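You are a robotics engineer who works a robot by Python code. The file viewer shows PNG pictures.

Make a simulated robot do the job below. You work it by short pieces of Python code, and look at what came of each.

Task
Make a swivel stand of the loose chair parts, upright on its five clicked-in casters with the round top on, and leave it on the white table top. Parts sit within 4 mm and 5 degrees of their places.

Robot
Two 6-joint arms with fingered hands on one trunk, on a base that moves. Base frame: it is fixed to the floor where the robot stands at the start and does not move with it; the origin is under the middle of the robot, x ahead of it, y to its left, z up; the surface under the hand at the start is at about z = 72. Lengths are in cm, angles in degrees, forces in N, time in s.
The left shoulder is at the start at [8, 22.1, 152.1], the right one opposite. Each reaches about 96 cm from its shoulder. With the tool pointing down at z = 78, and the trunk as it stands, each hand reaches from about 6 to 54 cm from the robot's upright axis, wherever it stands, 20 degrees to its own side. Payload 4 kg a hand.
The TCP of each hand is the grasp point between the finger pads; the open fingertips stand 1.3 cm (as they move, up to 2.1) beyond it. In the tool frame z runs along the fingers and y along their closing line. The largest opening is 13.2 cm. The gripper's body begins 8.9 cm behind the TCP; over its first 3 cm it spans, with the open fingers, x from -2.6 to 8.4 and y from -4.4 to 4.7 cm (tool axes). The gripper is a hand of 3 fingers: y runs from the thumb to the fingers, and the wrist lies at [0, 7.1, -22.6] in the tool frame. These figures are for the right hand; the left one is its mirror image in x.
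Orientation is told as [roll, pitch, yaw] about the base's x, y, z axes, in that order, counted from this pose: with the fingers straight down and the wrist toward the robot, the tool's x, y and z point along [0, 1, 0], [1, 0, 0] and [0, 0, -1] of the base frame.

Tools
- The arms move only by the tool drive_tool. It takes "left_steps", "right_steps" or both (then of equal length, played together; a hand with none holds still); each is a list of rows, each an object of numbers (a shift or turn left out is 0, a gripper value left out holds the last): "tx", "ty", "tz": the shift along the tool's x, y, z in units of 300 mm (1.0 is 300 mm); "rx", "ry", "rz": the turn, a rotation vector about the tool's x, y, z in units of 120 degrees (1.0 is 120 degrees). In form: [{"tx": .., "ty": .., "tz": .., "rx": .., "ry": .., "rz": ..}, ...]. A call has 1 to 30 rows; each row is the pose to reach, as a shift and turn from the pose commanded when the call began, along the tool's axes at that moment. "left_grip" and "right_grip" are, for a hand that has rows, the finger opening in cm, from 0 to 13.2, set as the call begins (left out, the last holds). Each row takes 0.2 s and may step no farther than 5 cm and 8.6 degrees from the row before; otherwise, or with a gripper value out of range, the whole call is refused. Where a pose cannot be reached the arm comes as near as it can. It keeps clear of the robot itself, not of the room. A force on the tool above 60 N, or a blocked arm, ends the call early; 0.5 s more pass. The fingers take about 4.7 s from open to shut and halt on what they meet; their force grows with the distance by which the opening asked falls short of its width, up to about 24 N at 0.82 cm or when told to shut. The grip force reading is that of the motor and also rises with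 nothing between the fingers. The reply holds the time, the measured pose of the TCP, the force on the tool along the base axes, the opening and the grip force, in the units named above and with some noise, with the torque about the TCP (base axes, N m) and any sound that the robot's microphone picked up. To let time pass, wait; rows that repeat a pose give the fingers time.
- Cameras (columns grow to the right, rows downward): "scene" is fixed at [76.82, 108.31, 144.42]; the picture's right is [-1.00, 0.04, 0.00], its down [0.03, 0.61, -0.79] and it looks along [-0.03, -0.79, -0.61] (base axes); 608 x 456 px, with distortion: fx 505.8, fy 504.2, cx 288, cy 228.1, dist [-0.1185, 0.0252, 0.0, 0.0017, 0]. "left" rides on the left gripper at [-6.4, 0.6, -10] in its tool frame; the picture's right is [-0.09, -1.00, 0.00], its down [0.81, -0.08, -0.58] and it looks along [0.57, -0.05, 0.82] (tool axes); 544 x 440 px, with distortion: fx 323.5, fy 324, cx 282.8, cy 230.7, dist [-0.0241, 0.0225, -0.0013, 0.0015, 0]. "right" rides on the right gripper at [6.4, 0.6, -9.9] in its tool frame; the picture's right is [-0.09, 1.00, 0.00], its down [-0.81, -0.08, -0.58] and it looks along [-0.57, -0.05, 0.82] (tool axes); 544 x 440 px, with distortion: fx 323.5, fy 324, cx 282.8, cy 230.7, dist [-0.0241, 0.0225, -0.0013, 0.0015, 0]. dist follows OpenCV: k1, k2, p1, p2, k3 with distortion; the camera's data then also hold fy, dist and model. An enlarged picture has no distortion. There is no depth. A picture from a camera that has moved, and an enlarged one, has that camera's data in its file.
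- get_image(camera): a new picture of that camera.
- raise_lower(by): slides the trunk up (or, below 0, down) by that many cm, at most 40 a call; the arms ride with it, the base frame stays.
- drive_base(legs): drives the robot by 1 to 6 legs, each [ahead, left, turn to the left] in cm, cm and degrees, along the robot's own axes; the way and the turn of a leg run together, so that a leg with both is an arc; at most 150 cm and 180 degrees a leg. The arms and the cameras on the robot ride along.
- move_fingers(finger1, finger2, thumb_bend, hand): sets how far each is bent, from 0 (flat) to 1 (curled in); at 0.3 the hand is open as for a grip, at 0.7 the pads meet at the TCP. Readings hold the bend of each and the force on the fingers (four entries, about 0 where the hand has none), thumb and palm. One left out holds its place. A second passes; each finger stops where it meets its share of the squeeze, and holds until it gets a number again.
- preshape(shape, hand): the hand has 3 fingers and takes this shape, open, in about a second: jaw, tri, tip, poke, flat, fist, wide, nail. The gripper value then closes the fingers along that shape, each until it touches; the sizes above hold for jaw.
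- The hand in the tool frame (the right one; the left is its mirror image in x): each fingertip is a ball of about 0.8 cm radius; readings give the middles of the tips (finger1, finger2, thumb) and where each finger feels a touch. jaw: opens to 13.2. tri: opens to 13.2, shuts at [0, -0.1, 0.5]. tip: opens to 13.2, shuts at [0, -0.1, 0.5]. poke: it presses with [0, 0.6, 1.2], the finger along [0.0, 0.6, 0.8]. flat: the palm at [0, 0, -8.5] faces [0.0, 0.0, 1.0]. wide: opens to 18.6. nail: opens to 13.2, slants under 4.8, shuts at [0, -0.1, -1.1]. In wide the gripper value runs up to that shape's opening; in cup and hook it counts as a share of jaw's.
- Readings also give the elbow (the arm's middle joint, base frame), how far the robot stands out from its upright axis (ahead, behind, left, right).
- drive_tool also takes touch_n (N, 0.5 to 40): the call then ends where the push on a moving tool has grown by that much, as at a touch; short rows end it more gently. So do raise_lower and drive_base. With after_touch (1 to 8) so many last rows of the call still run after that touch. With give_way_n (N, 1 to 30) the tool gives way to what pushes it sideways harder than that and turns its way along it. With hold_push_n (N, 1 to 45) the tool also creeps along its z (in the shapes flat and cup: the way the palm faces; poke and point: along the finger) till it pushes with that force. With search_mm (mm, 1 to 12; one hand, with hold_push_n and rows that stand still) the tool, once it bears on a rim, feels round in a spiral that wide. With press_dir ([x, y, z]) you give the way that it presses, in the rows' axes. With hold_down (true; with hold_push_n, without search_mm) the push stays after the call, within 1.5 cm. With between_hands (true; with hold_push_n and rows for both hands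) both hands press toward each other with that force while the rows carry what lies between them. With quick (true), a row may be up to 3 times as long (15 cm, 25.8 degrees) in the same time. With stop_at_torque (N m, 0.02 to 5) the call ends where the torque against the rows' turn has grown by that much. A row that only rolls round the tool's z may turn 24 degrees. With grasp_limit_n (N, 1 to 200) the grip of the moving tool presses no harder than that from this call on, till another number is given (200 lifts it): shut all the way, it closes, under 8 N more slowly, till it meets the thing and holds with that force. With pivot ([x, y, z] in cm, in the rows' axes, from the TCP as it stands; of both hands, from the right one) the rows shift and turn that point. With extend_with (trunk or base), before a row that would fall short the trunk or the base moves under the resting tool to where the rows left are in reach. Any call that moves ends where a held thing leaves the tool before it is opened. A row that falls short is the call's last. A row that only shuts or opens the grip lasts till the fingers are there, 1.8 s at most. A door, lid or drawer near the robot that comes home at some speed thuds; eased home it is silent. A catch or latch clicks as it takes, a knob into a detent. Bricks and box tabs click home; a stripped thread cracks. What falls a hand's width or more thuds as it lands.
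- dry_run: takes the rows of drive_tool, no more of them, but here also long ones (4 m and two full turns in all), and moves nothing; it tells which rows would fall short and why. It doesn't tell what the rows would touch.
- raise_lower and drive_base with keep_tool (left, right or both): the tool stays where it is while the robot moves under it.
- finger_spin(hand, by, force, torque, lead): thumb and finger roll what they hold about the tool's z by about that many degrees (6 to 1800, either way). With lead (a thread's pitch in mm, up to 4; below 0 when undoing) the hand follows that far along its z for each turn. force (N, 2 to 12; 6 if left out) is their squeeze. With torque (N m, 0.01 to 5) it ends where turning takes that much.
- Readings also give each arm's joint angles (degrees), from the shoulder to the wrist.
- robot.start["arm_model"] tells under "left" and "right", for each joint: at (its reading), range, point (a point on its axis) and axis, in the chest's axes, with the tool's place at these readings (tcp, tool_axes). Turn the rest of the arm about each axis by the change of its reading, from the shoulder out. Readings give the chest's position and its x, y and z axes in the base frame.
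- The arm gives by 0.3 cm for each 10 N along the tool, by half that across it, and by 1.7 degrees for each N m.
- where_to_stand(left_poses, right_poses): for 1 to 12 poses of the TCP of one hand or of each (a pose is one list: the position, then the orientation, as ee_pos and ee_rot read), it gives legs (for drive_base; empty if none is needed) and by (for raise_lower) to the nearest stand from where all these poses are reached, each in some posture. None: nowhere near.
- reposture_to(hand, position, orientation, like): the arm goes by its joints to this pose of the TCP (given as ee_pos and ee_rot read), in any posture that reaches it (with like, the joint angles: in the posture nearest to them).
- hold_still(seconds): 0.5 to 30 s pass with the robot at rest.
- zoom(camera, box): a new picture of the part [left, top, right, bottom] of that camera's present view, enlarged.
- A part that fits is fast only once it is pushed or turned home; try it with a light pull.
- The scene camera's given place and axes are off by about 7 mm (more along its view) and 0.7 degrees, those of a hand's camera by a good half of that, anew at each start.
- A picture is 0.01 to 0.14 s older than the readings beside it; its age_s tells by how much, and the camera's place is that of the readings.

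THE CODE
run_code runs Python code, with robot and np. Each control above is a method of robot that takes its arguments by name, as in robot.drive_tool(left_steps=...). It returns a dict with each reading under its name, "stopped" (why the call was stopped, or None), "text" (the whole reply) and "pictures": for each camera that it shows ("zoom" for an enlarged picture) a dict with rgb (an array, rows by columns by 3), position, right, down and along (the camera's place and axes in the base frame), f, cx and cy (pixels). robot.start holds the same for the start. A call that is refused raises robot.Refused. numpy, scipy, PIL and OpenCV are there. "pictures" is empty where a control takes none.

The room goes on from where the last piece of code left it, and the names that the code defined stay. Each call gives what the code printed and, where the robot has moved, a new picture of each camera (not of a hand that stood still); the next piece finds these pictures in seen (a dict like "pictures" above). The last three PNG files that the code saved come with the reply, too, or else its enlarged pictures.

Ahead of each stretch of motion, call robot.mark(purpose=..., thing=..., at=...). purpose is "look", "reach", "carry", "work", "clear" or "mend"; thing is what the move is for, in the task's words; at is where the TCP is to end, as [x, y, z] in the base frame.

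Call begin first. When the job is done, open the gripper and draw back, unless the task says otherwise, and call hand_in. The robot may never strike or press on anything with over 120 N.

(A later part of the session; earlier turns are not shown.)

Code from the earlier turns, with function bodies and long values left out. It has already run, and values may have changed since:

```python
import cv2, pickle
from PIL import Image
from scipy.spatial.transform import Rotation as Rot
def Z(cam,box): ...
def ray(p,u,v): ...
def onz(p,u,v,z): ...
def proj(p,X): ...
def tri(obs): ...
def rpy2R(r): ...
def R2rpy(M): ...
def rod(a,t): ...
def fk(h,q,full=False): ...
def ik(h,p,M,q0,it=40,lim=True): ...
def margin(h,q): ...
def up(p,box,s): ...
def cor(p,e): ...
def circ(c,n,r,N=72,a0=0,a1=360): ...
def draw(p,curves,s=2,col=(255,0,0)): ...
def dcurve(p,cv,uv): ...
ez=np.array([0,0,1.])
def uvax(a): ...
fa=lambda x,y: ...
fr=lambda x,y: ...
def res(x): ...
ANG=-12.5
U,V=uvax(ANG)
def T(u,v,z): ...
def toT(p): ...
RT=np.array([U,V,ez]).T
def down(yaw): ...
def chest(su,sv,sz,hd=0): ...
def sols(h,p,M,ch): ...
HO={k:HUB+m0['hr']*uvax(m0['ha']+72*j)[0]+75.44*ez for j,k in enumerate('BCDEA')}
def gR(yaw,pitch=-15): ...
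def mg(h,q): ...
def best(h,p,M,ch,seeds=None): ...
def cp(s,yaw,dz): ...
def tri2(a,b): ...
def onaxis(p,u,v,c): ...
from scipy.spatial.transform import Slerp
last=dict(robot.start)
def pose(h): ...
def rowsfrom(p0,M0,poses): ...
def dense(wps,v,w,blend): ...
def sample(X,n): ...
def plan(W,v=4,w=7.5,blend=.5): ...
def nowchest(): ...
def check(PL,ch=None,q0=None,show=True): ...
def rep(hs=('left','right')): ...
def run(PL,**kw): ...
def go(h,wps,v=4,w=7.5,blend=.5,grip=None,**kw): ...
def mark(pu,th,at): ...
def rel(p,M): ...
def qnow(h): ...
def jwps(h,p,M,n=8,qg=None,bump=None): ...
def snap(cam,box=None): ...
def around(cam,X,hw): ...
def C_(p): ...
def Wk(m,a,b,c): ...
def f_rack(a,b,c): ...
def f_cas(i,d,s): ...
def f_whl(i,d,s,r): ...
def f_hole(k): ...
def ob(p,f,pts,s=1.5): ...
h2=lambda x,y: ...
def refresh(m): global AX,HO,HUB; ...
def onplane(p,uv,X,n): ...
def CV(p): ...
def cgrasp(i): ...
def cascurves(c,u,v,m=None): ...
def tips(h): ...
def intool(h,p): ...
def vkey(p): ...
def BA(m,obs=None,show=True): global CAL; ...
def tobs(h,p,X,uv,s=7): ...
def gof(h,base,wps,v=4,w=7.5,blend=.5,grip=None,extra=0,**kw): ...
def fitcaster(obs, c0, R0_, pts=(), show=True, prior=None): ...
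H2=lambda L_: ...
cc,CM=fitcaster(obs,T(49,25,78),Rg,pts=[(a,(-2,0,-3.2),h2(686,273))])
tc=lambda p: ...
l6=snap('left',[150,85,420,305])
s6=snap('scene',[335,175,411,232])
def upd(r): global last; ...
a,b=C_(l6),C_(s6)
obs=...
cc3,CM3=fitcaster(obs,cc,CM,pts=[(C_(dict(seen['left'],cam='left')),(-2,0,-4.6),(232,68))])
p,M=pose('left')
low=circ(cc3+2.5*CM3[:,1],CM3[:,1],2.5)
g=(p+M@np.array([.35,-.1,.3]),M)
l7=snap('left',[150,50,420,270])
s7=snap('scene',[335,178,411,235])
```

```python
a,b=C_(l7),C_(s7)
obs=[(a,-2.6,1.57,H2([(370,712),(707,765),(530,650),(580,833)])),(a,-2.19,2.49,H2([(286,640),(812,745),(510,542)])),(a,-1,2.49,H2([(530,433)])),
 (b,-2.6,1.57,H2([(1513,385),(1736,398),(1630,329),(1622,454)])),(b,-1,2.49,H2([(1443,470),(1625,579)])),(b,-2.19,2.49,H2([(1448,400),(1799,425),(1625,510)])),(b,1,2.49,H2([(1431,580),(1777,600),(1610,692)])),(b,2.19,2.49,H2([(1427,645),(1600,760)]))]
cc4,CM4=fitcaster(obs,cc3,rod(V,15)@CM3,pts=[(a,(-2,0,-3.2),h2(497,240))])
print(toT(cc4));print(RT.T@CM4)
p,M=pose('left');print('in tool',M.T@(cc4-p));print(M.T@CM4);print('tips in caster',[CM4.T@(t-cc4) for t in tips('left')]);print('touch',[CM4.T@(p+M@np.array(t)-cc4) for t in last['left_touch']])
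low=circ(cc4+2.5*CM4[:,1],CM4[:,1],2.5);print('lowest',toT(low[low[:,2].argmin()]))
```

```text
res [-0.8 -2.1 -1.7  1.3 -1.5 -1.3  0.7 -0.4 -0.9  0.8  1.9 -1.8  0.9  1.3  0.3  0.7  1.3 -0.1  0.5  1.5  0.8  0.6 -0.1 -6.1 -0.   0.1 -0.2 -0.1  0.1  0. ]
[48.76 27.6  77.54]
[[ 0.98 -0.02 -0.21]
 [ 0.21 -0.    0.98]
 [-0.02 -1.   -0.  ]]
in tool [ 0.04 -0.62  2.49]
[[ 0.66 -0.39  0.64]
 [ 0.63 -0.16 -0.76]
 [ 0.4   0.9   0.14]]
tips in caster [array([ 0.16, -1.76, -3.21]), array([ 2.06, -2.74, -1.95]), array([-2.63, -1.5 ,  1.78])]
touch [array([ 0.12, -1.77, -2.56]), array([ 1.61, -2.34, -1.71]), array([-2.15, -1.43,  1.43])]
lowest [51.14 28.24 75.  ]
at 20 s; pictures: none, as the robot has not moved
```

```python
p,M=pose('left');mark('mend','caster',p-1.2*V)
go('left',[(p-1.2*V-.1*U+.03*ez,M)],v=.4);print(last['left_fingertips'],last.get('left_touch'))
ch=nowchest();out=[]
def ik1(h,p,M,seeds):
    b=(-99,None)
    for s in seeds:
        q,e=ik(h,ch[1].T@(p-ch[0]),ch[1].T@M,s,it=20)
        if e<.1 and mg(h,q)>b[0]:b=(mg(h,q),q.round())
    return b
for pos in [(54,26,90),(54,34,90)]:
  for psi in (-170,-150,-130):
    for tl in (40,55):
        ML=down(psi)@rod([0,1,0],tl);pl=T(*pos)
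        bl=ik1('left',pl,ML,[np.array([-40,20,60,-40,-50,-60.]),np.array([-40,20,60,-90,-40,-30.])])
        MR=np.array([-ML[:,1],ML[:,2],-ML[:,0]]).T;pr=pl+2.1*ML[:,2]
        br=ik1('right',pr,MR,[np.array([0,20,60,40,-70,70.]),np.array([0,20,60,90,-70,70.])])
        MR2=MR@rod(ez,180);br2=ik1('right',pr,MR2,[np.array([0,20,60,0,-70,-90.])])
        print(pos,psi,tl,toT(ML[:,0]),bl,br,br2)
l8=snap('left',[150,50,420,270]);s8=snap('scene',[335,178,411,235])
Image.fromarray(np.hstack([draw(C_(l8),tc(l8)),draw(C_(s8),cascurves(cc4-1.2*V-.1*U,CM4[:,0],CM4[:,1]))[:884,:1000]])).save('l.png')
```

```text
left T [48.34 25.47 80.04] rot [22.8, -8.7, -50.2] F [-0.3, 0.3, 0.4] tq [0.0, -0.02, 0.02] w 4.1 7.8 ff [3.1, 4.1, 0.0, 0.0, 6.7, 0.0] q [-59.7  36.   19.9  -4.4 -93.   33.1]
t 21.6 stopped None chest [20.21, 34.83, 152.05] | ["left joints allow a turn about the tool's z of: [0.0, -140.0]"]
[[-1.21, 2.2, 0.51], [1.24, 2.61, 0.56], [-0.01, -3.47, 0.4]] [[-0.81, 1.74, 0.62], [0.9, 2.16, 0.81], [0.1, -2.78, 0.47]]
(54, 26, 90) -170 40 [ 0.13 -0.75  0.64] (np.float64(54.34744855758615), array([ -41.,   -8.,   93.,  -20.,  -33., -102.])) (-99, None) (np.float64(25.316725949130827), array([   7.,   -2.,   88.,    9.,  -90., -107.]))
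(54, 26, 90) -170 55 [ 0.1  -0.56  0.82] (np.float64(55.63288280909341), array([ -36.,  -10.,   88.,   -8.,  -14., -105.])) (np.float64(4.508008911622142), array([  16.,    4.,   73.,   68., -110.,   70.])) (np.float64(23.745041339506358), array([ -2.,  -4.,  96.,  -5., -91., -99.]))
(54, 26, 90) -150 40 [ 0.38 -0.66  0.64] (np.float64(54.622677941224595), array([-51.,  -7.,  92., -46., -51., -65.])) (-99, None) (np.float64(23.71127661460737), array([   3.,    5.,   80.,    8.,  -91., -124.]))
(54, 26, 90) -150 55 [ 0.29 -0.5   0.82] (np.float64(54.5749838076515), array([-50., -11.,  89., -63., -36., -39.])) (-99, None) (np.float64(25.64384713077372), array([  -3.,    1.,   91.,   -5.,  -89., -117.]))
(54, 26, 90) -130 40 [ 0.59 -0.49  0.64] (np.float64(42.71986966164576), array([-59.,  -3.,  88., -54., -72., -44.])) (-99, None) (np.float64(23.350730108438924), array([  -1.,   11.,   72.,    6.,  -92., -139.]))
(54, 26, 90) -130 55 [ 0.44 -0.37  0.82] (np.float64(45.52731329839167), array([-61.,  -7.,  84., -67., -64., -23.])) (-99, None) (np.float64(27.49822767218039), array([  -6.,    4.,   86.,   -4.,  -88., -134.]))
(54, 34, 90) -170 40 [ 0.13 -0.75  0.64] (np.float64(47.22107727138469), array([ -29.,  -15.,   99.,   -2.,  -30., -125.])) (np.float64(8.86438727263743), array([   8.,    8.,   58.,   82., -106.,   65.])) (np.float64(27.448450377132303), array([ -6.,  -2.,  88.,  10., -88., -95.]))
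(54, 34, 90) -170 55 [ 0.1  -0.56  0.82] (np.float64(12.549781657066916), array([ -22.,  -16.,   93.,   41.,  -17., -159.])) (np.float64(15.24385886452032), array([   4.,    2.,   76.,   72., -100.,   74.])) (np.float64(22.74146990168677), array([-14.,  -2.,  94.,  -5., -92., -86.]))
(54, 34, 90) -150 40 [ 0.38 -0.66  0.64] (np.float64(47.01412016250764), array([-40., -16., 100., -40., -43., -74.])) (-99, None) (np.float64(25.511783832710975), array([  -8.,    6.,   80.,    9.,  -89., -113.]))
(54, 34, 90) -150 55 [ 0.29 -0.5   0.82] (np.float64(46.52229576465395), array([-37., -19.,  95., -57., -24., -49.])) (np.float64(1.5736147233781992), array([   0.,   13.,   61.,   66., -113.,   65.])) (np.float64(24.96662274509363), array([ -15.,    2.,   89.,   -5.,  -90., -105.]))
(54, 34, 90) -130 40 [ 0.59 -0.49  0.64] (np.float64(49.44580597216331), array([-51., -13.,  97., -53., -66., -49.])) (-99, None) (np.float64(25.092305625152434), array([ -11.,   13.,   71.,    8.,  -90., -130.]))
(54, 34, 90) -130 55 [ 0.44 -0.37  0.82] (np.float64(49.24892541373703), array([-53., -17.,  93., -67., -56., -25.])) (-99, None) (np.float64(27.296224899708193), array([ -16.,    7.,   83.,   -4.,  -88., -124.]))
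at 22 s; pictures: scene, left
```

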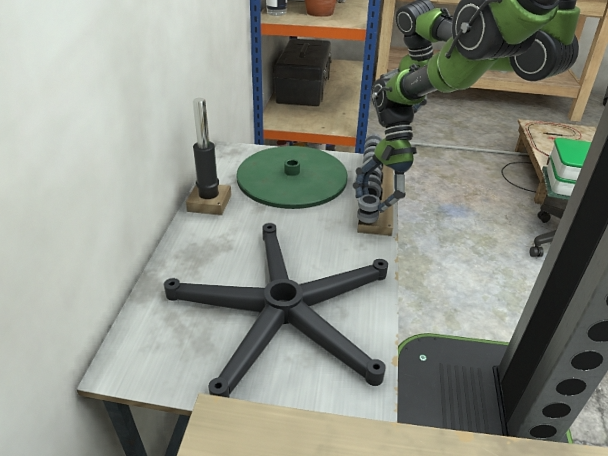

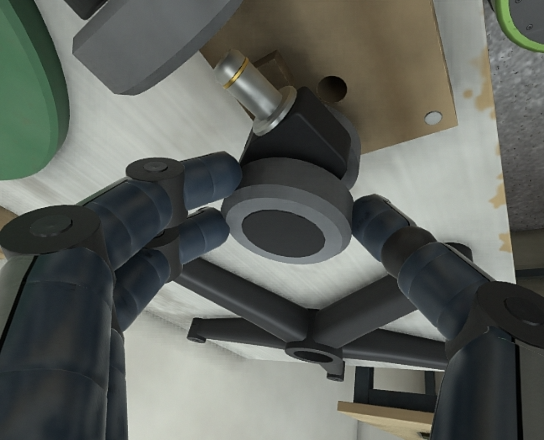

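```python
def shift(a,b,box):
    l,t,r,bb=box;A=cv2.cvtColor(a['rgb'],cv2.COLOR_RGB2GRAY);B=cv2.cvtColor(b['rgb'],cv2.COLOR_RGB2GRAY)
    m=cv2.matchTemplate(B,A[t:bb,l:r],cv2.TM_CCOEFF_NORMED);_,s,_,xy=cv2.minMaxLoc(m);return xy[0]-l,xy[1]-t,round(s,2)
print(shift(l7,l8,(175,290,375,425)),shift(l7,l8,(205,85,300,175)),shift(l7,l8,(150,15,200,75)))
Image.fromarray(np.hstack([l7['rgb'],l8['rgb'],draw(C_(s8),cascurves(cc4-1.17*V+.15*ez,CM4[:,0],CM4[:,1]),1)[:442]])).save('m.png')
```

```text
(0, 0, 0.99) (1, -1, 0.98) (1, -1, 0.96)
at 22 s; pictures: m.png
```

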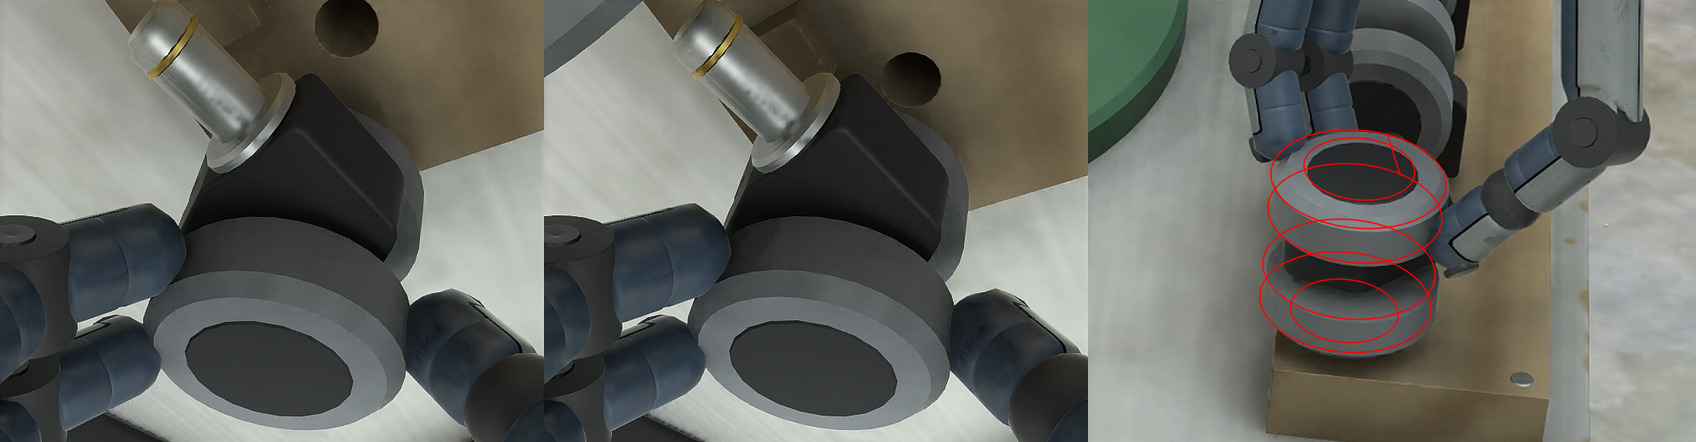

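```python
p,M=pose('left');Lc_p=np.array([.04,-.62,2.49]);Lc_R=rpy2R([22.8,-8.7,-50.2]).T@CM4
go('left',[(p+.7*ez,M)],v=.4);print(last['left_fingertips'],last.get('left_touch'))
l9=snap('left',[150,50,420,270]);print(shift(l7,l9,(175,290,375,425)),shift(l7,l9,(205,85,300,175)))
def facegrasp(c,Cm,gam,off,side):
    # side=+1: fingers on caster +y face
    z=-Cm@np.array([np.cos(np.radians(gam)),0,np.sin(np.radians(gam))]);y=side*Cm[:,1]
    return c+Cm@np.array([off[0],0,off[1]])-.5*z+.07*y,np.array([np.cross(y,z),y,z]).T
for az,el in [(-60,30),(-75,30),(-75,40),(-60,40)]:
    y=RT@np.array([np.cos(np.radians(az))*np.cos(np.radians(el)),np.sin(np.radians(az))*np.cos(np.radians(el)),-np.sin(np.radians(el))]);z=ez-y*(y@ez);z/=np.linalg.norm(z);Ch=np.array([np.cross(y,z),y,z]).T;chp=T(57,29,84)
    ML=Ch@Lc_R.T;pl=chp-ML@Lc_p;pr,MR=facegrasp(chp,Ch,95,(-.4,.6),-1)
    print(az,el,'left z',toT(ML[:,2]),'x',toT(ML[:,0]),'right',R2rpy(MR))
    p,M=pose('left')
    PL=plan({'left':[(p+3.5*ez+1.5*U+1*V,M),(pl,ML)],'right':[(pr-8*MR[:,2],MR)]},w=6);check(PL)
```

```text
left T [48.32 25.46 80.62] rot [22.8, -8.6, -50.1] F [0.0, 0.1, -1.5] tq [0.01, 0.0, 0.01] w 4.07 8.2 ff [3.3, 3.4, 0.0, 0.0, 6.4, 0.0] q [-59.7  33.1  27.   -4.3 -97.2  32.8]
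t 23.0 stopped None chest [20.21, 34.84, 152.05] | ["left joints allow a turn about the tool's z of: [10.0, -140.0]"]
[[-1.21, 2.2, 0.51], [1.22, 2.52, 0.64], [-0.01, -3.47, 0.4]] [[-0.76, 1.75, 0.64], [0.91, 2.01, 0.84], [0.07, -2.79, 0.55]]
(1, -4, 0.91) (2, 1, 0.96)
-60 30 left z [ 0.08 -0.94 -0.33] x [-0.58 -0.31  0.75] right [  5.  -30.  107.5]
left 31 rows err 39.79 margin 0 maxstep 16.0 end [   5.   -1.   25. -164.  -84.   69.]
right 31 rows err 0.01 margin 9 maxstep 3.0 end [  -8.   10.   85.  -11.  -95. -116.]
-75 30 left z [-0.17 -0.93 -0.33] x [-0.64 -0.15  0.75] right [  5.  -30.   92.5]
left 33 rows err 124.15 margin -13 maxstep 94.0 end [  10.  124.    2. -164. -115.  172.]
right 33 rows err 0.02 margin 9 maxstep 2.0 end [  -6.    7.   89.  -11.  -98. -104.]
-75 40 left z [-0.18 -0.86 -0.47] x [-0.61 -0.28  0.74] right [  5.  -40.   92.5]
left 33 rows err 126.23 margin -13 maxstep 129.0 end [  13.  124.    2. -164. -115.  172.]
right 33 rows err 0.02 margin 9 maxstep 2.0 end [   1.    9.   83.   -1.  -96. -109.]
-60 40 left z [ 0.04 -0.88 -0.47] x [-0.52 -0.42  0.74] right [  5.  -40.  107.5]
left 31 rows err 45.46 margin 0 maxstep 21.0 end [  13.  -11.   41. -164.  -76.   76.]
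right 31 rows err 0.02 margin 9 maxstep 3.0 end [  -2.   14.   76.   -2.  -94. -122.]
at 23 s; pictures: scene, left, 090_zoom.png
```

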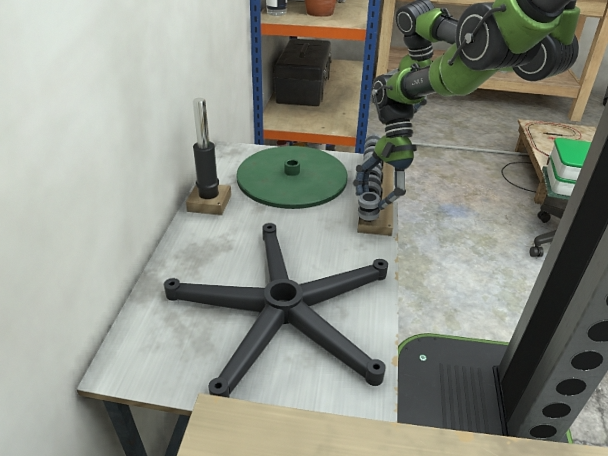

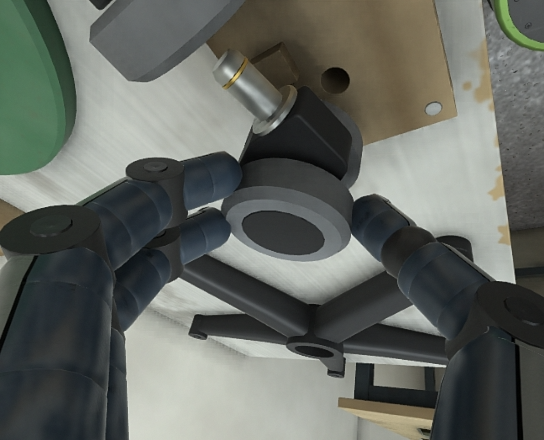

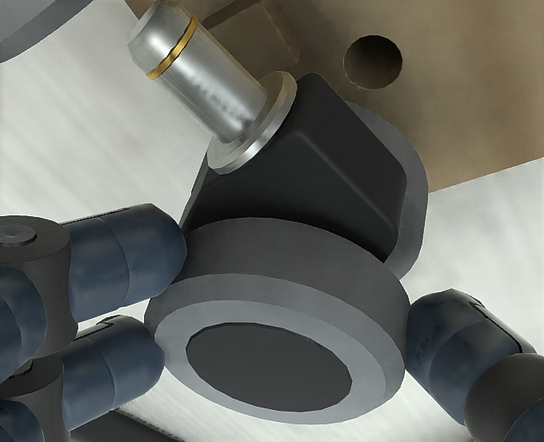

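```python
p,M=pose('left')
mark('mend','caster',p-.72*ez)
run({'left':[(p-.4*ez,M),(p-.72*ez-.08*U,M)]})
upd(robot.drive_tool(left_steps=[{}],left_grip=6.6));rep('left');print(last['left_fingertips'],last.get('left_touch'))
l8=snap('left',[150,50,420,270]);s8=snap('scene',[335,178,411,235])
cv_=cascurves(cc4-1.17*V-.08*U,CM4[:,0],CM4[:,1])
Image.fromarray(np.hstack([draw(C_(l8),cv_),draw(C_(s8),cv_)[:884,:900]])).resize((1491,663)).save('l.png')
```

```text
left T [48.23 25.48 80.  ] rot [22.8, -8.6, -50.1] F [0.7, -0.8, 0.8] tq [-0.02, 0.01, 0.04] w 4.07 8.1 ff [3.4, 4.3, 0.0, 0.0, 6.5, 0.0] q [-59.8  35.2  21.6  -4.3 -93.9  33.1]
t 24.4 stopped None chest [20.21, 34.85, 152.05] | ["left joints allow a turn about the tool's z of: [0.0, -140.0]"]
left T [48.27 25.45 79.93] rot [22.8, -8.6, -50.1] F [-1.0, -0.7, 0.0] tq [0.01, 0.01, 0.01] w 6.59 0.0 ff [0.0, 0.0, 0.0, 0.0, 0.0, 0.1] q [-59.8  36.   19.9  -4.3 -93.   33.2]
t 25.8 stopped None chest [20.2, 34.84, 152.05] | ["left joints allow a turn about the tool's z of: [0.0, -140.0]"]
[[-1.2, 3.93, 0.47], [1.22, 4.03, 0.55], [0.02, -4.35, 0.45]] None
at 26 s; pictures: scene, left, l.png
```

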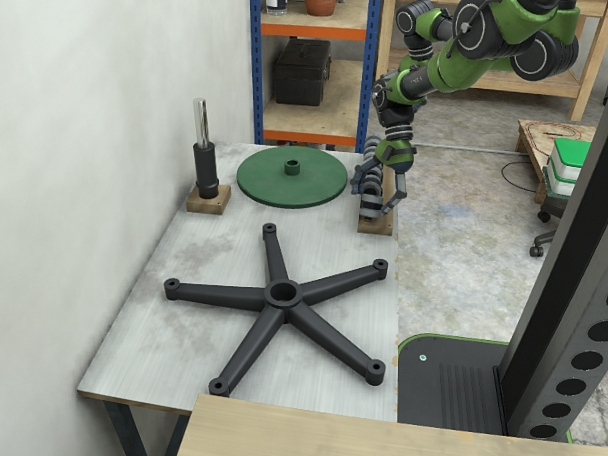

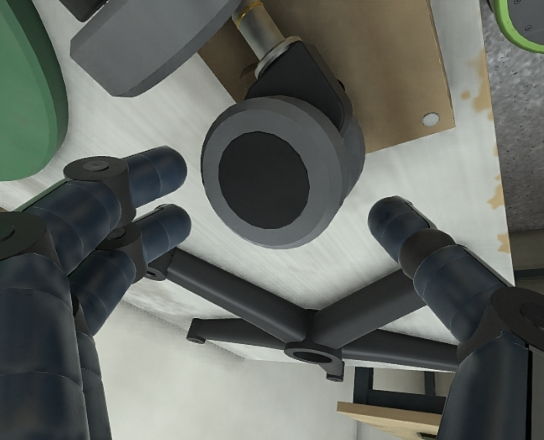

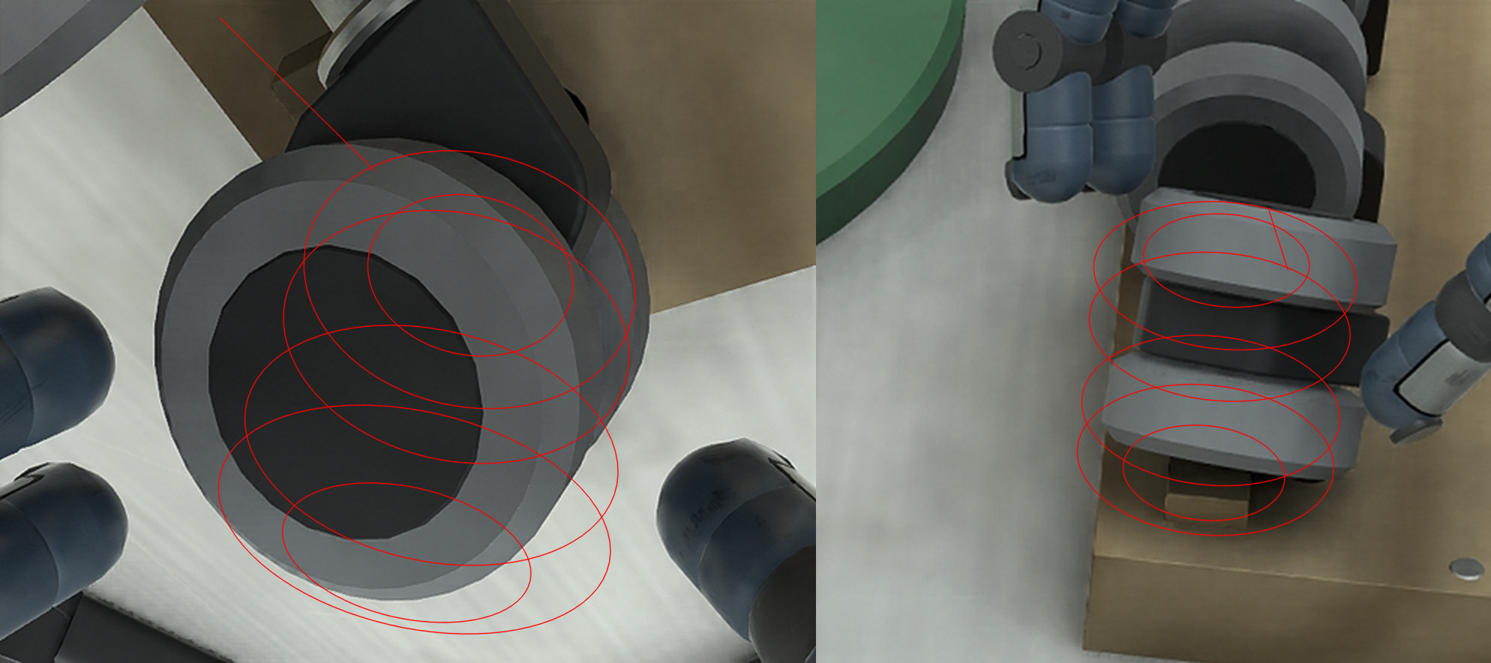

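```python
l8=snap('left',[130,0,440,252]);s8=snap('scene',[335,178,411,235])
Image.fromarray(np.hstack([draw(C_(l8),[]),draw(C_(s8),[])[:884,:1000]])).save('n.png')
```

```text
at 26 s; pictures: none, as the robot has not moved
```

View /workdir/runs/start0/n.png

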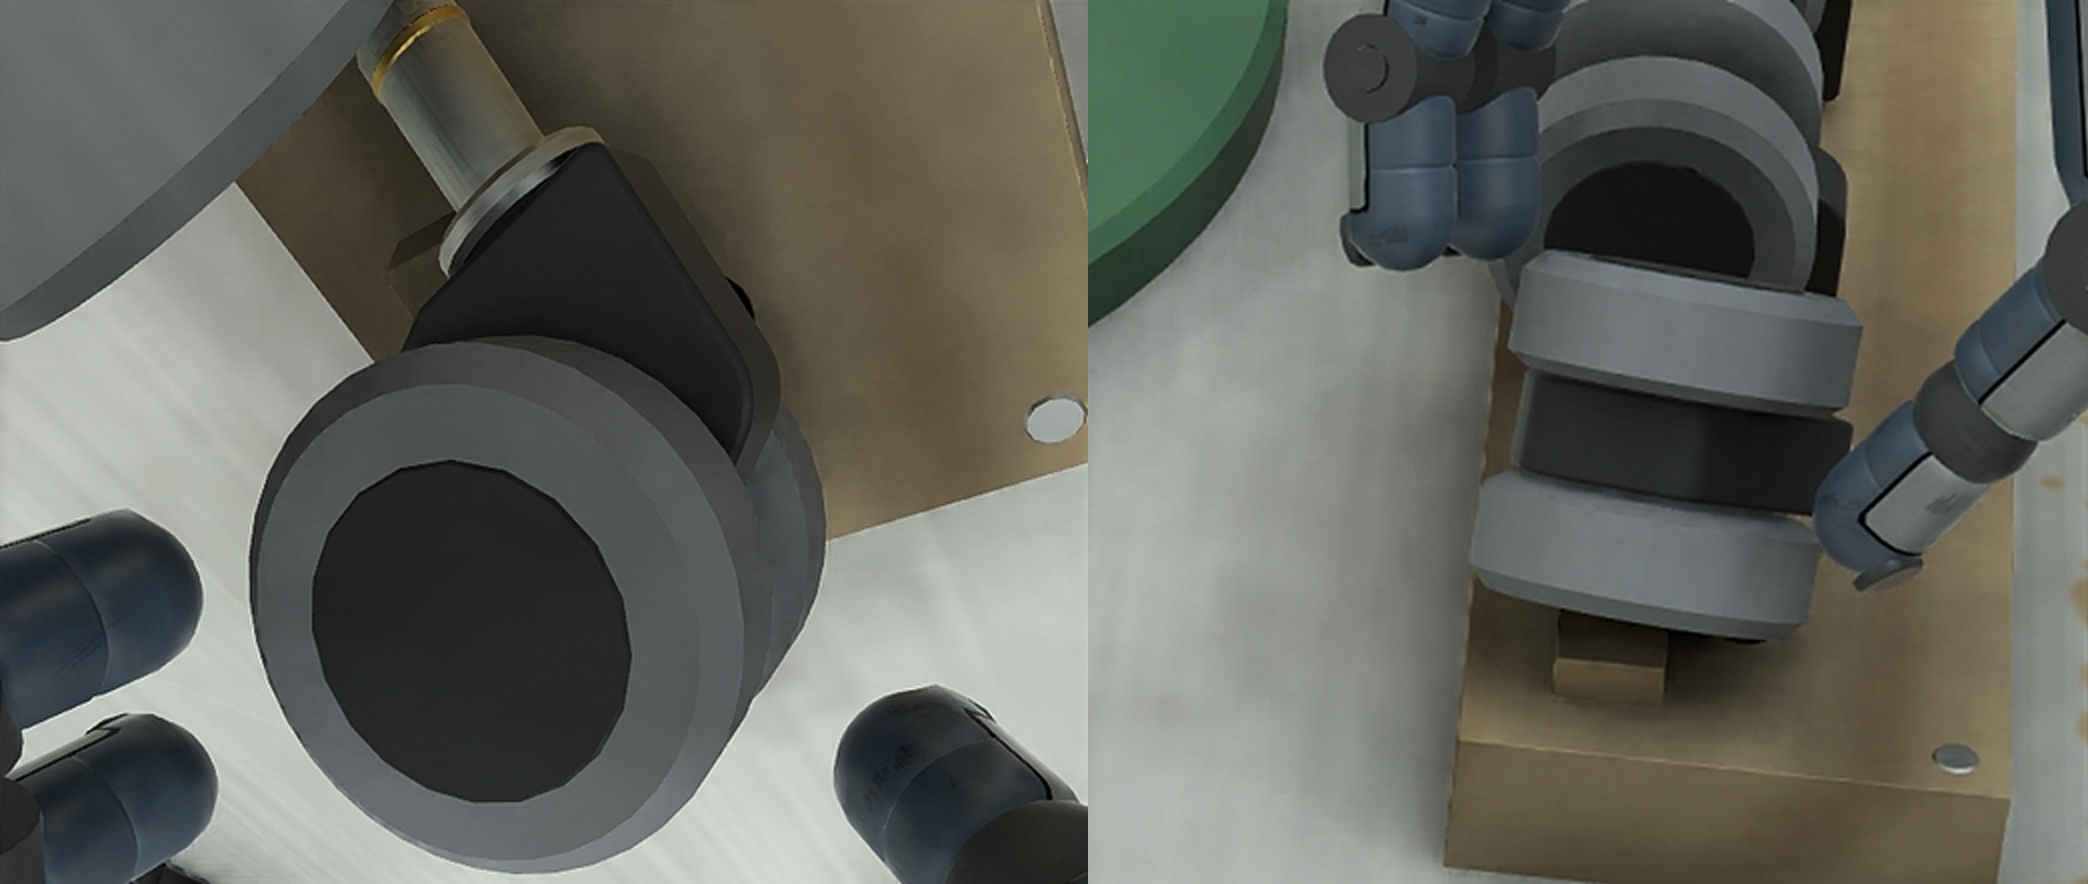

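```python
a,b=C_(l8),C_(s8)
obs=[(a,-2.6,1.57,H2([(312,610),(632,655),(447,464),(500,802)])),(a,-2.19,2.49,H2([(250,585),(744,630),(455,341),(530,873)])),(a,1,2.49,H2([(826,520)])),
 (b,-1,2.49,H2([(1508,345),(1848,403),(1680,389)])),(b,-2.19,2.49,H2([(1521,265),(1863,325),(1690,300)])),(b,1,2.49,H2([(1481,485),(1818,542)])),(b,2.19,2.49,H2([(1469,563),(1806,622),(1635,570)]))]
cc5,CM5=fitcaster(obs,cc4-2.5*V+.7*ez,rod(U,35)@CM4,pts=[(a,(-2,0,-4.6),h2(421,52))])
print(toT(cc5));print(RT.T@CM5);print('stem tip',toT(cc5+CM5@[-2,0,-5.2]))
low=circ(cc5+2.5*CM5[:,1],CM5[:,1],2.5);print('lowest',toT(low[low[:,2].argmin()]))
for dz in (0,-8):
  ch=nowchest();ch=(ch[0]+dz*ez,ch[1])
  for side in (1,-1):
    for gam in (70,90,110):
        g=facegrasp(cc5,CM5,gam,(-.4,.9),side);print(dz,side,gam,toT(g[1][:,2]),'wrist',toT(g[0]+g[1]@[0,7.1,-22.6]),[q.round().tolist() for q in sols('left',*g,ch)[:2]])
```

```text
res [-1.   0.  -0.1  0.1 -3.1  3.1 -0.3 -2.9 -5.9 -0.1 -1.8 -1.4 -0.1 -3.1  1.6 -1.  -1.8  0.2 -1.8 -1.3 -0.1 -0.1 -0.2  0.1 -0.2 -0.1 -0.1  0. ]
[48.12 25.21 77.62]
[[ 0.95  0.06 -0.31]
 [ 0.24  0.5   0.83]
 [ 0.2  -0.86  0.46]]
stem tip [47.84 20.41 74.81]
lowest [47.97 24.33 74.2 ]
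0 1 70 [-0.03 -0.86 -0.5 ] wrist [48.61 49.39 83.44] []
0 1 90 [ 0.31 -0.83 -0.46] wrist [40.68 48.63 82.49] []
0 1 110 [ 0.62 -0.7  -0.37] wrist [33.62 45.56 80.24] []
0 -1 70 [-0.03 -0.86 -0.5 ] wrist [47.81 42.17 95.81] [[-34.0, 1.0, 63.0, 20.0, -54.0, -70.0], [-33.0, 1.0, 63.0, -160.0, 54.0, 110.0]]
0 -1 90 [ 0.31 -0.83 -0.46] wrist [39.88 41.42 94.85] [[-44.0, -7.0, 70.0, 3.0, -38.0, -36.0]]
0 -1 110 [ 0.62 -0.7  -0.37] wrist [32.81 38.34 92.61] [[-60.0, -8.0, 66.0, -35.0, -35.0, 23.0], [-60.0, -8.0, 66.0, 145.0, 36.0, -157.0]]
-8 1 70 [-0.03 -0.86 -0.5 ] wrist [48.61 49.39 83.44] [[-21.0, 2.0, 53.0, -71.0, 81.0, -130.0], [-21.0, 2.0, 53.0, 109.0, -81.0, 50.0]]
-8 1 90 [ 0.31 -0.83 -0.46] wrist [40.68 48.63 82.49] [[-30.0, -8.0, 61.0, 127.0, -66.0, 29.0], [-30.0, -8.0, 61.0, -53.0, 66.0, -151.0]]
-8 1 110 [ 0.62 -0.7  -0.37] wrist [33.62 45.56 80.24] [[-48.0, -10.0, 57.0, 163.0, -60.0, -8.0], [-48.0, -10.0, 57.0, -17.0, 60.0, 172.0]]
-8 -1 70 [-0.03 -0.86 -0.5 ] wrist [47.81 42.17 95.81] [[-33.0, -5.0, 84.0, 17.0, -68.0, -65.0], [-33.0, -5.0, 84.0, -163.0, 68.0, 115.0]]
-8 -1 90 [ 0.31 -0.83 -0.46] wrist [39.88 41.42 94.85] [[-44.0, -13.0, 90.0, 3.0, -52.0, -35.0]]
-8 -1 110 [ 0.62 -0.7  -0.37] wrist [32.81 38.34 92.61] [[-60.0, -15.0, 87.0, -27.0, -48.0, 12.0], [-60.0, -15.0, 87.0, 153.0, 48.0, -168.0]]
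at 26 s; pictures: none, as the robot has not moved
```

```python
dv=CM5@np.array([np.cos(np.radians(68)),0,np.sin(np.radians(68))])
_,Mg=facegrasp(cc5,CM5,68,(0,0),-1)
for sgn in (1,-1):
    A=Mg@rod([1,0,0],6*sgn)
    if A[2,2]<Mg[2,2]:Mg2=A
lat=Mg[:,0]*np.sign(Mg[:,0]@CM5[:,0])
th=cc5+1.7*dv-.2*lat+3.5*CM5[:,1];pg=th-Mg2@np.array([0,-3.85,.43])
print(toT(th),toT(pg),toT(Mg2[:,2]),[CM5.T@(pg+Mg2@np.array([x,3.62,.5])-cc5) for x in (-1.2,1.2)])
p,M=pose('left');sl=Slerp([0,1],Rot.from_matrix([M,Mg2]))
PL=plan({'left':[(p+2.6*ez+1.5*V-.3*U,sl(.08).as_matrix()),(pg-5.5*Mg2[:,2]+1.5*ez,sl(.8).as_matrix()),(pg-3*Mg2[:,2],Mg2)]},v=2.5);check(PL)
def cdist(X,c,Cm):
    q=Cm.T@(X-c);d=np.array([np.hypot(q[0],q[2])-2.5,abs(q[1])-2.55]);return np.linalg.norm(np.maximum(d,0))+min(d.max(),0)
print(np.array([min(cdist(a+A@np.array(t),cc5,CM5) for t in last['left_fingertips'])-.8 for a,A in PL['left']]))
d=robot.dry_run(left_steps=rowsfrom(p,M,PL['left']))['text'];print(d)
```

```text
[48.23 28.45 75.46] [48.02 26.52 78.82] [-0.06 -0.8  -0.59] [array([-0.98, -3.92,  1.31]), array([ 1.25, -3.92,  0.41])]
left 14 rows err 0.01 margin 9 maxstep 16.0 end [-31.  -2.  73.  13. -65. -69.]
[0.3  1.19 1.73 1.95 2.15 2.37 2.63 2.95 3.36 3.82 3.84 2.96 2.1  1.69]
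every row is in reach
left fingertips at the last pose, as now bent (base frame): [[51.3, 15.5, 83.6], [53.5, 14.7, 83.5], [54.0, 19.9, 76.9]]
at 26 s; pictures: scene
```

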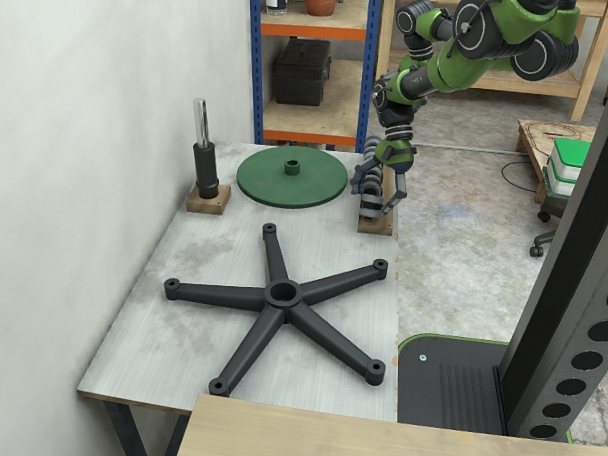

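```python
mark('mend','caster',pg)
run(PL)
l8=snap('left',[130,40,440,292]);s8=snap('scene',[335,178,411,235])
cv_=cascurves(cc5,CM5[:,0],CM5[:,1])
Image.fromarray(np.hstack([draw(C_(l8),cv_+[circ(th,th-l8['position'],.8)]),draw(C_(s8),cv_)[:884,:900]])).resize((1491,663)).save('l.png')
```

```text
left T [48.22 28.88 80.69] rot [1.4, -53.6, -108.6] F [-0.3, 0.3, 0.3] tq [0.02, -0.04, -0.05] w 6.62 0.1 ff [0.1, 0.1, 0.0, 0.0, 0.0, 0.1] q [-31.5  -1.4  72.3  13.  -64.5 -68.6]
t 29.5 stopped None chest [20.05, 34.92, 151.92] | ["left joints allow a turn about the tool's z of: [60.0, -270.0]"]
at 29 s; pictures: scene, left, l.png
```

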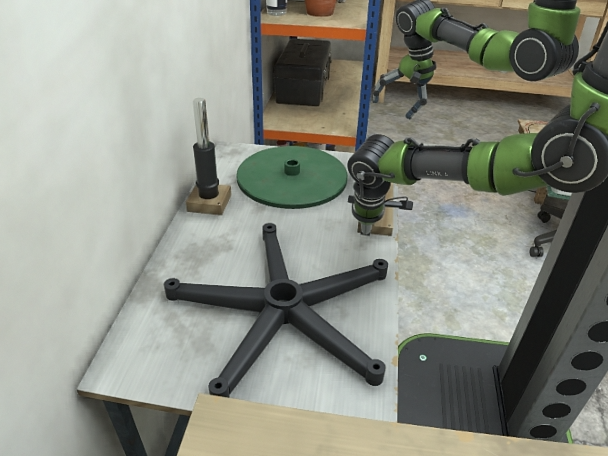

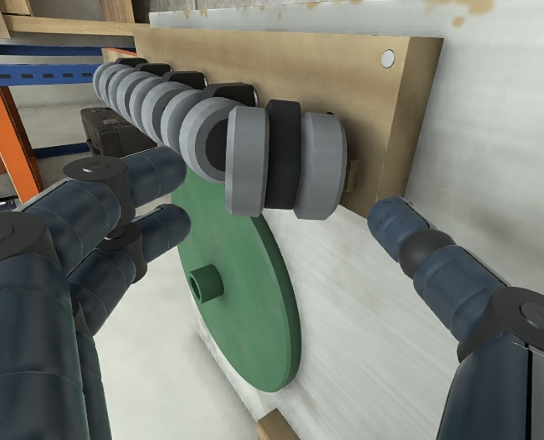

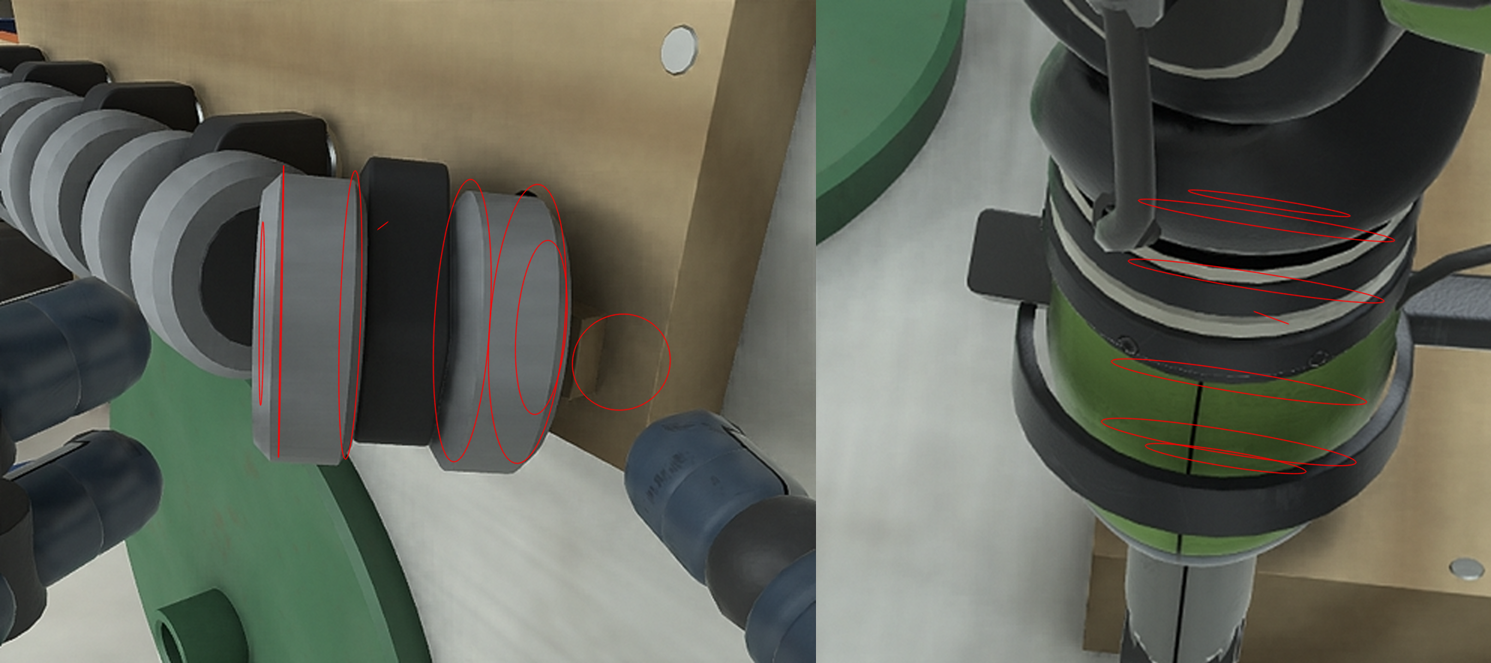

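```python
lrack=snap('left');ldisc=snap('left',[150,235,270,332]);ldisc2=snap('left',[110,190,390,416])
go('left',[(pg+.1*Mg2[:,0],Mg2)],v=.6,grip=5.8,touch_n=4);print(last['left_fingertips'],last.get('left_touch'))
l8=snap('left',[130,70,440,322])
Image.fromarray(draw(C_(l8),cv_+tc(l8))).save('l.png')
```

```text
left T [48.16 26.65 78.72] rot [1.3, -53.4, -108.5] F [-0.8, 0.1, -0.3] tq [0.01, 0.01, -0.01] w 5.8 0.0 ff [0.1, 0.0, 0.1, 0.0, 0.1, 0.1] q [-34.8   2.   65.   13.1 -60.  -66. ]
t 31.4 stopped None chest [20.07, 34.89, 151.92] | ["left joints allow a turn about the tool's z of: [60.0, -90.0]"]
[[-1.19, 3.7, 0.54], [1.19, 3.7, 0.5], [0.0, -3.81, 0.38]] None
at 31 s; pictures: scene, left, l.png
```

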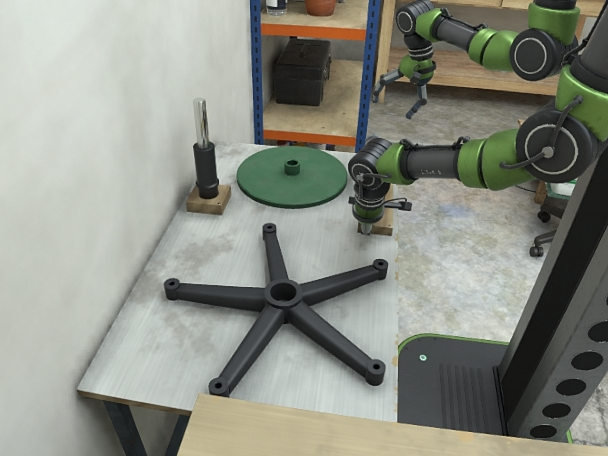

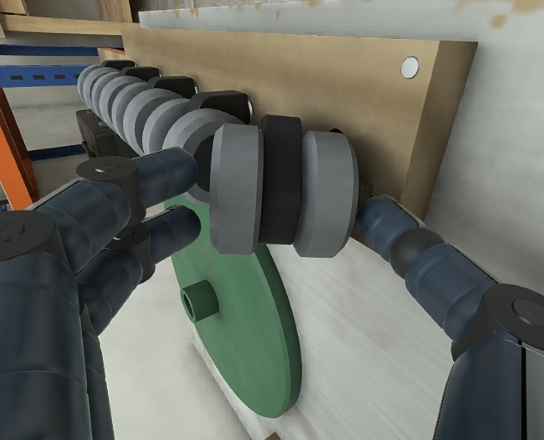

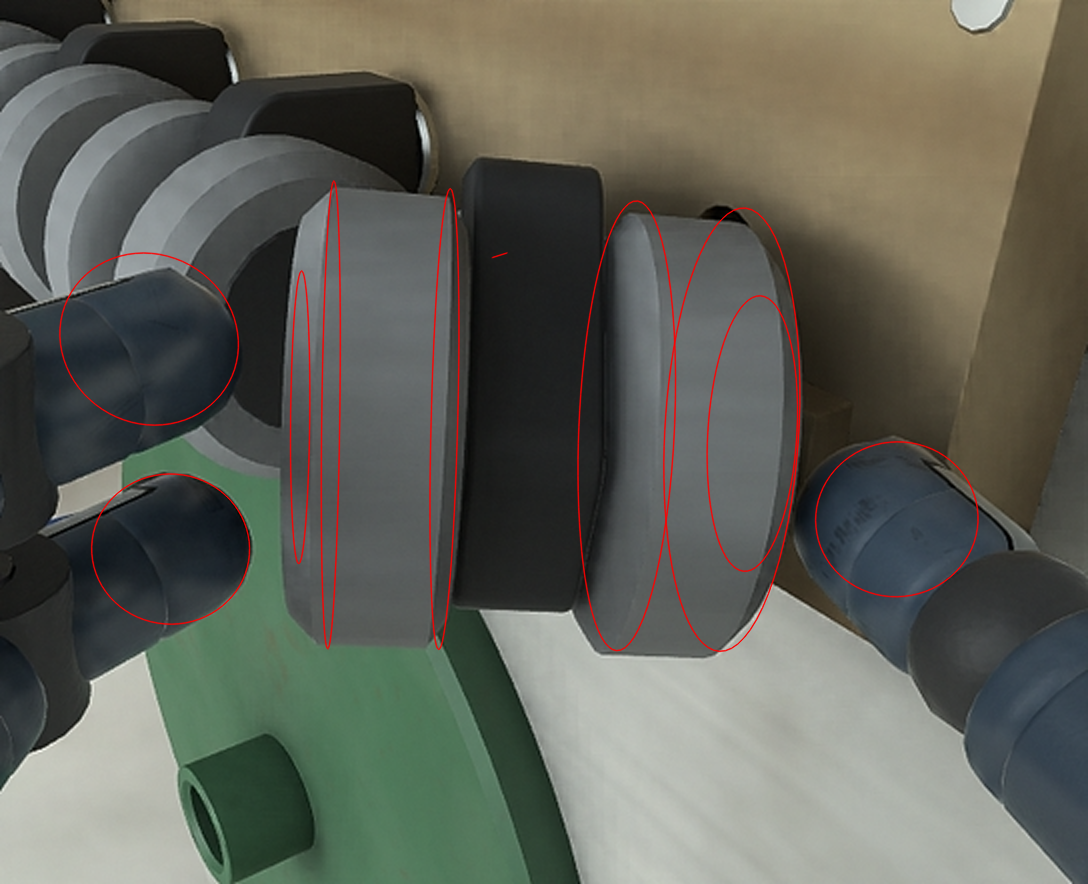

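```python
p,M=pose('left');g=(p-.42*V+.05*ez,M)
run({'left':[g]*7},left_grip=0,grasp_limit_n=10);print(last['left_fingertips'],last.get('left_touch'))
l8=snap('left',[130,70,440,322])
Image.fromarray(draw(C_(l8),[])).save('l.png')
```

```text
left T [48.11 26.1  78.7 ] rot [1.3, -53.4, -108.5] F [1.2, -0.1, -0.2] tq [-0.02, 0.01, 0.0] w 4.69 9.8 ff [4.5, 4.5, 0.1, 0.1, 9.9, 0.0] q [-35.4   2.4  64.6  13.  -60.  -65.4]
t 32.9 stopped None chest [20.08, 34.89, 151.92] | ["left joints allow a turn about the tool's z of: [60.0, -90.0]"]
[[-1.19, 2.76, 0.48], [1.24, 2.89, 0.51], [0.03, -3.51, 0.34]] [[-1.1, 2.26, 0.48], [1.21, 2.24, 0.48], [0.03, -2.77, 0.37]]
at 33 s; pictures: scene, left, l.png
```

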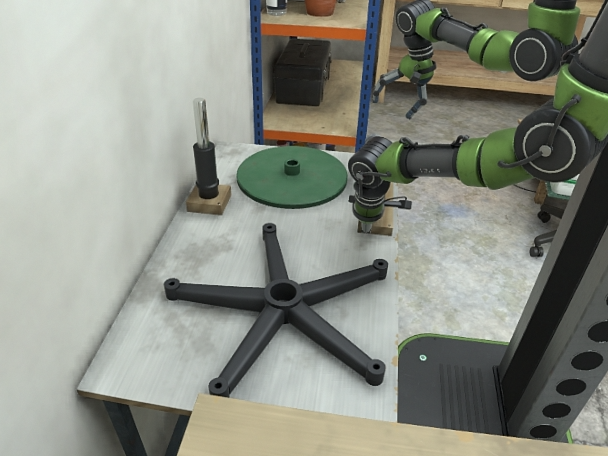

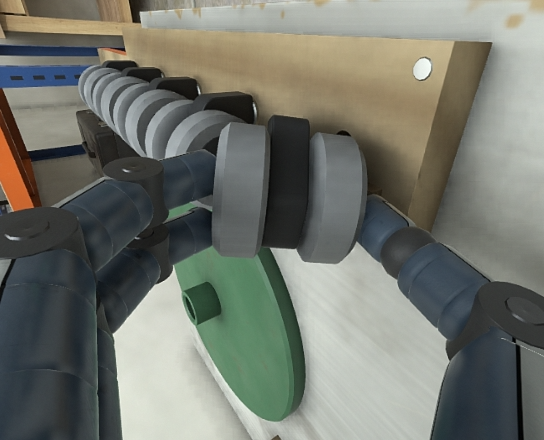

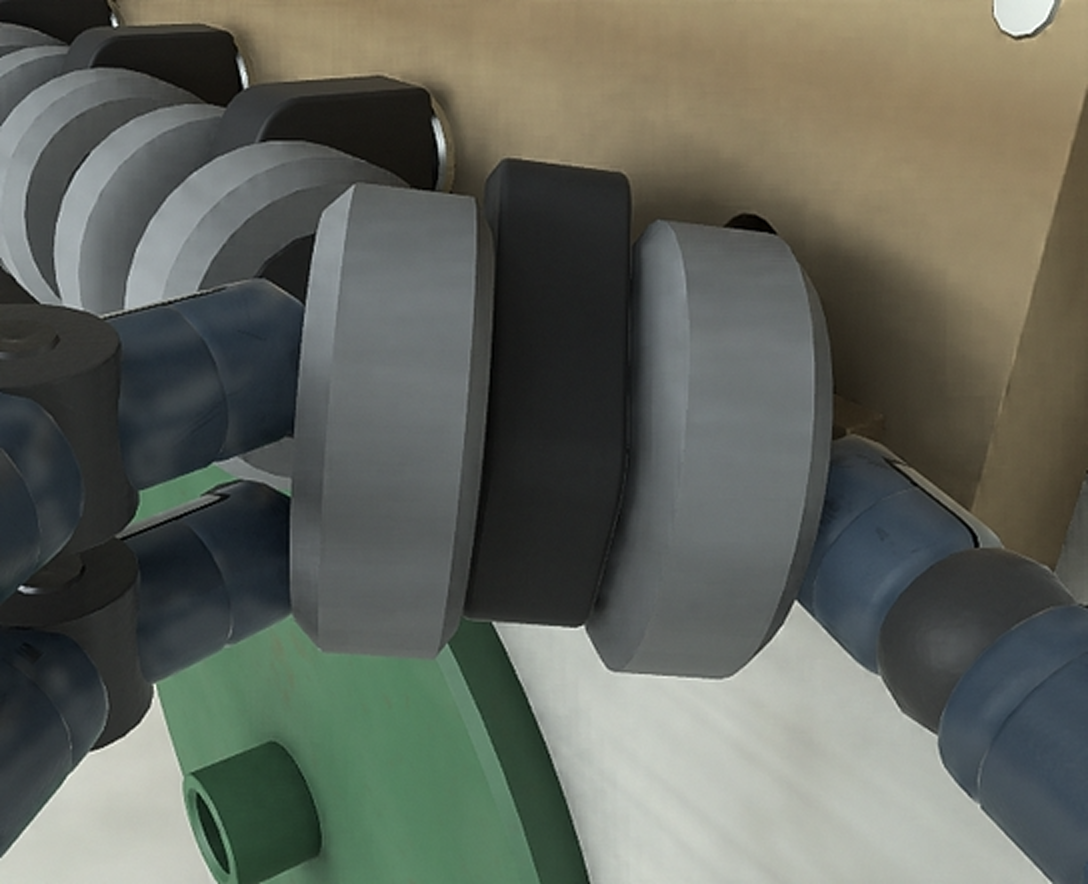

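```python
a=C_(l8);p,M=pose('left')
obs=[(a,-2.19,2.49,H2([(354,183),(333,400),(318,653)])),(a,-1,2.49,H2([(477,196),(468,420),(440,659)])),(a,1,2.49,H2([(665,220),(685,430),(618,671)])),(a,2.19,2.49,H2([(783,236),(811,440),(733,677)]))]
cc6,CM6=fitcaster(obs,cc5,CM5,prior=30)
print(M.T@(cc6-p));print(M.T@CM6)
print('housing',CM6.T@(onplane(a,h2(505,158),cc6-.7*CM6[:,1],CM6[:,1])-cc6),CM6.T@(onplane(a,h2(565,164),cc6-3*CM6[:,0],CM6[:,0])-cc6), proj(a,[cc6+CM6@np.array(q) for q in [(-3,0,-2.8),(-3,0,-.2),(-2.85,0,.4)]])*2)
IH={'left':(M.T@(cc6-p),M.T@CM6)}
def placepose(h,k,yaw,dz,ih=None):
    c,Cm=ih or IH[h];W=rod(ez,ANG+yaw);ax=HO[k]+W@np.array([2,0,3.2+dz]);A=W@Cm.T;return ax-A@c,A
ch=nowchest()
for k in 'ACDE':
    print(k,{y:min(round(best('left',*placepose('left',k,y,dz),ch)[0]) for dz in (0,5)) for y in (-126,-108,-90,-72,-54,-36,-18,0,36)})
def stdih(gam,side):
    p,M=facegrasp(np.zeros(3),np.eye(3),gam,1.3*np.array([np.cos(np.radians(gam)),np.sin(np.radians(gam))]),side);return -M.T@p,M.T
for h,side,cs,ks in [('left',1,(1,2),'CD'),('right',-1,(4,3,2),'AE')]:
  for gam in (105,120):
    ih=stdih(gam,side)
    print(h,gam,'pick',[(i,[round(best(h,AX[i]+dz*ez-RT@ih[1].T@ih[0],RT@ih[1].T,ch)[0]) for dz in (0,8)]) for i in cs])
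    for k in ks:print('  ',k,{y:min(round(best(h,*placepose(h,k,y,dz,ih),ch)[0]) for dz in (0,5)) for y in (-108,-72,-36,0,36,72)})
```

```text
res [ 0.6 -1.2  1.9 -1.5 -0.4 -1.8  0.   1.7  0.3 -0.9  1.6 -0.7  0.  -0.   0.   0.7 -1.6 -0.6]
[ 0.1  -0.19  1.29]
[[ 0.92  0.05 -0.38]
 [ 0.02 -1.   -0.08]
 [-0.38  0.07 -0.92]]
housing [-2.9  -0.7   0.12] [-3.    0.02 -0.55] [[538.52 183.53]
 [567.61 159.55]
 [574.48 167.94]]
A {-126: 11, -108: -99, -90: -99, -72: -99, -54: -99, -36: -99, -18: -99, 0: -99, 36: -99}
C {-126: 50, -108: 36, -90: -99, -72: 22, -54: 9, -36: -99, -18: -99, 0: -99, 36: -99}
D {-126: 30, -108: 12, -90: 19, -72: 38, -54: 44, -36: 32, -18: 22, 0: 13, 36: -99}
E {-126: 31, -108: 44, -90: 35, -72: 24, -54: 15, -36: 7, -18: 1, 0: -99, 36: -99}
left 105 pick [(1, [42, 35]), (2, [24, 30])]
   C {-108: -99, -72: -99, -36: -99, 0: 10, 36: 34, 72: 42}
   D {-108: -99, -72: -99, -36: -99, 0: 17, 36: 41, 72: 37}
left 120 pick [(1, [17, 23]), (2, [-99, 16])]
   C {-108: -99, -72: -99, -36: -99, 0: 26, 36: 43, 72: 34}
   D {-108: -99, -72: -99, -36: -99, 0: 22, 36: 34, 72: 8}
right 105 pick [(4, [16, 4]), (3, [20, 9]), (2, [28, 18])]
   A {-108: 15, -72: 6, -36: 40, 0: 33, 36: 7, 72: -99}
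   E {-108: 27, -72: 38, -36: -99, 0: 49, 36: 39, 72: 14}
right 120 pick [(4, [18, 8]), (3, [24, 14]), (2, [33, 25])]
   A {-108: -99, -72: 20, -36: 27, 0: 42, 36: 25, 72: -99}
   E {-108: 19, -72: 40, -36: 10, 0: 47, 36: 49, 72: 20}
at 33 s; pictures: none, as the robot has not moved
```

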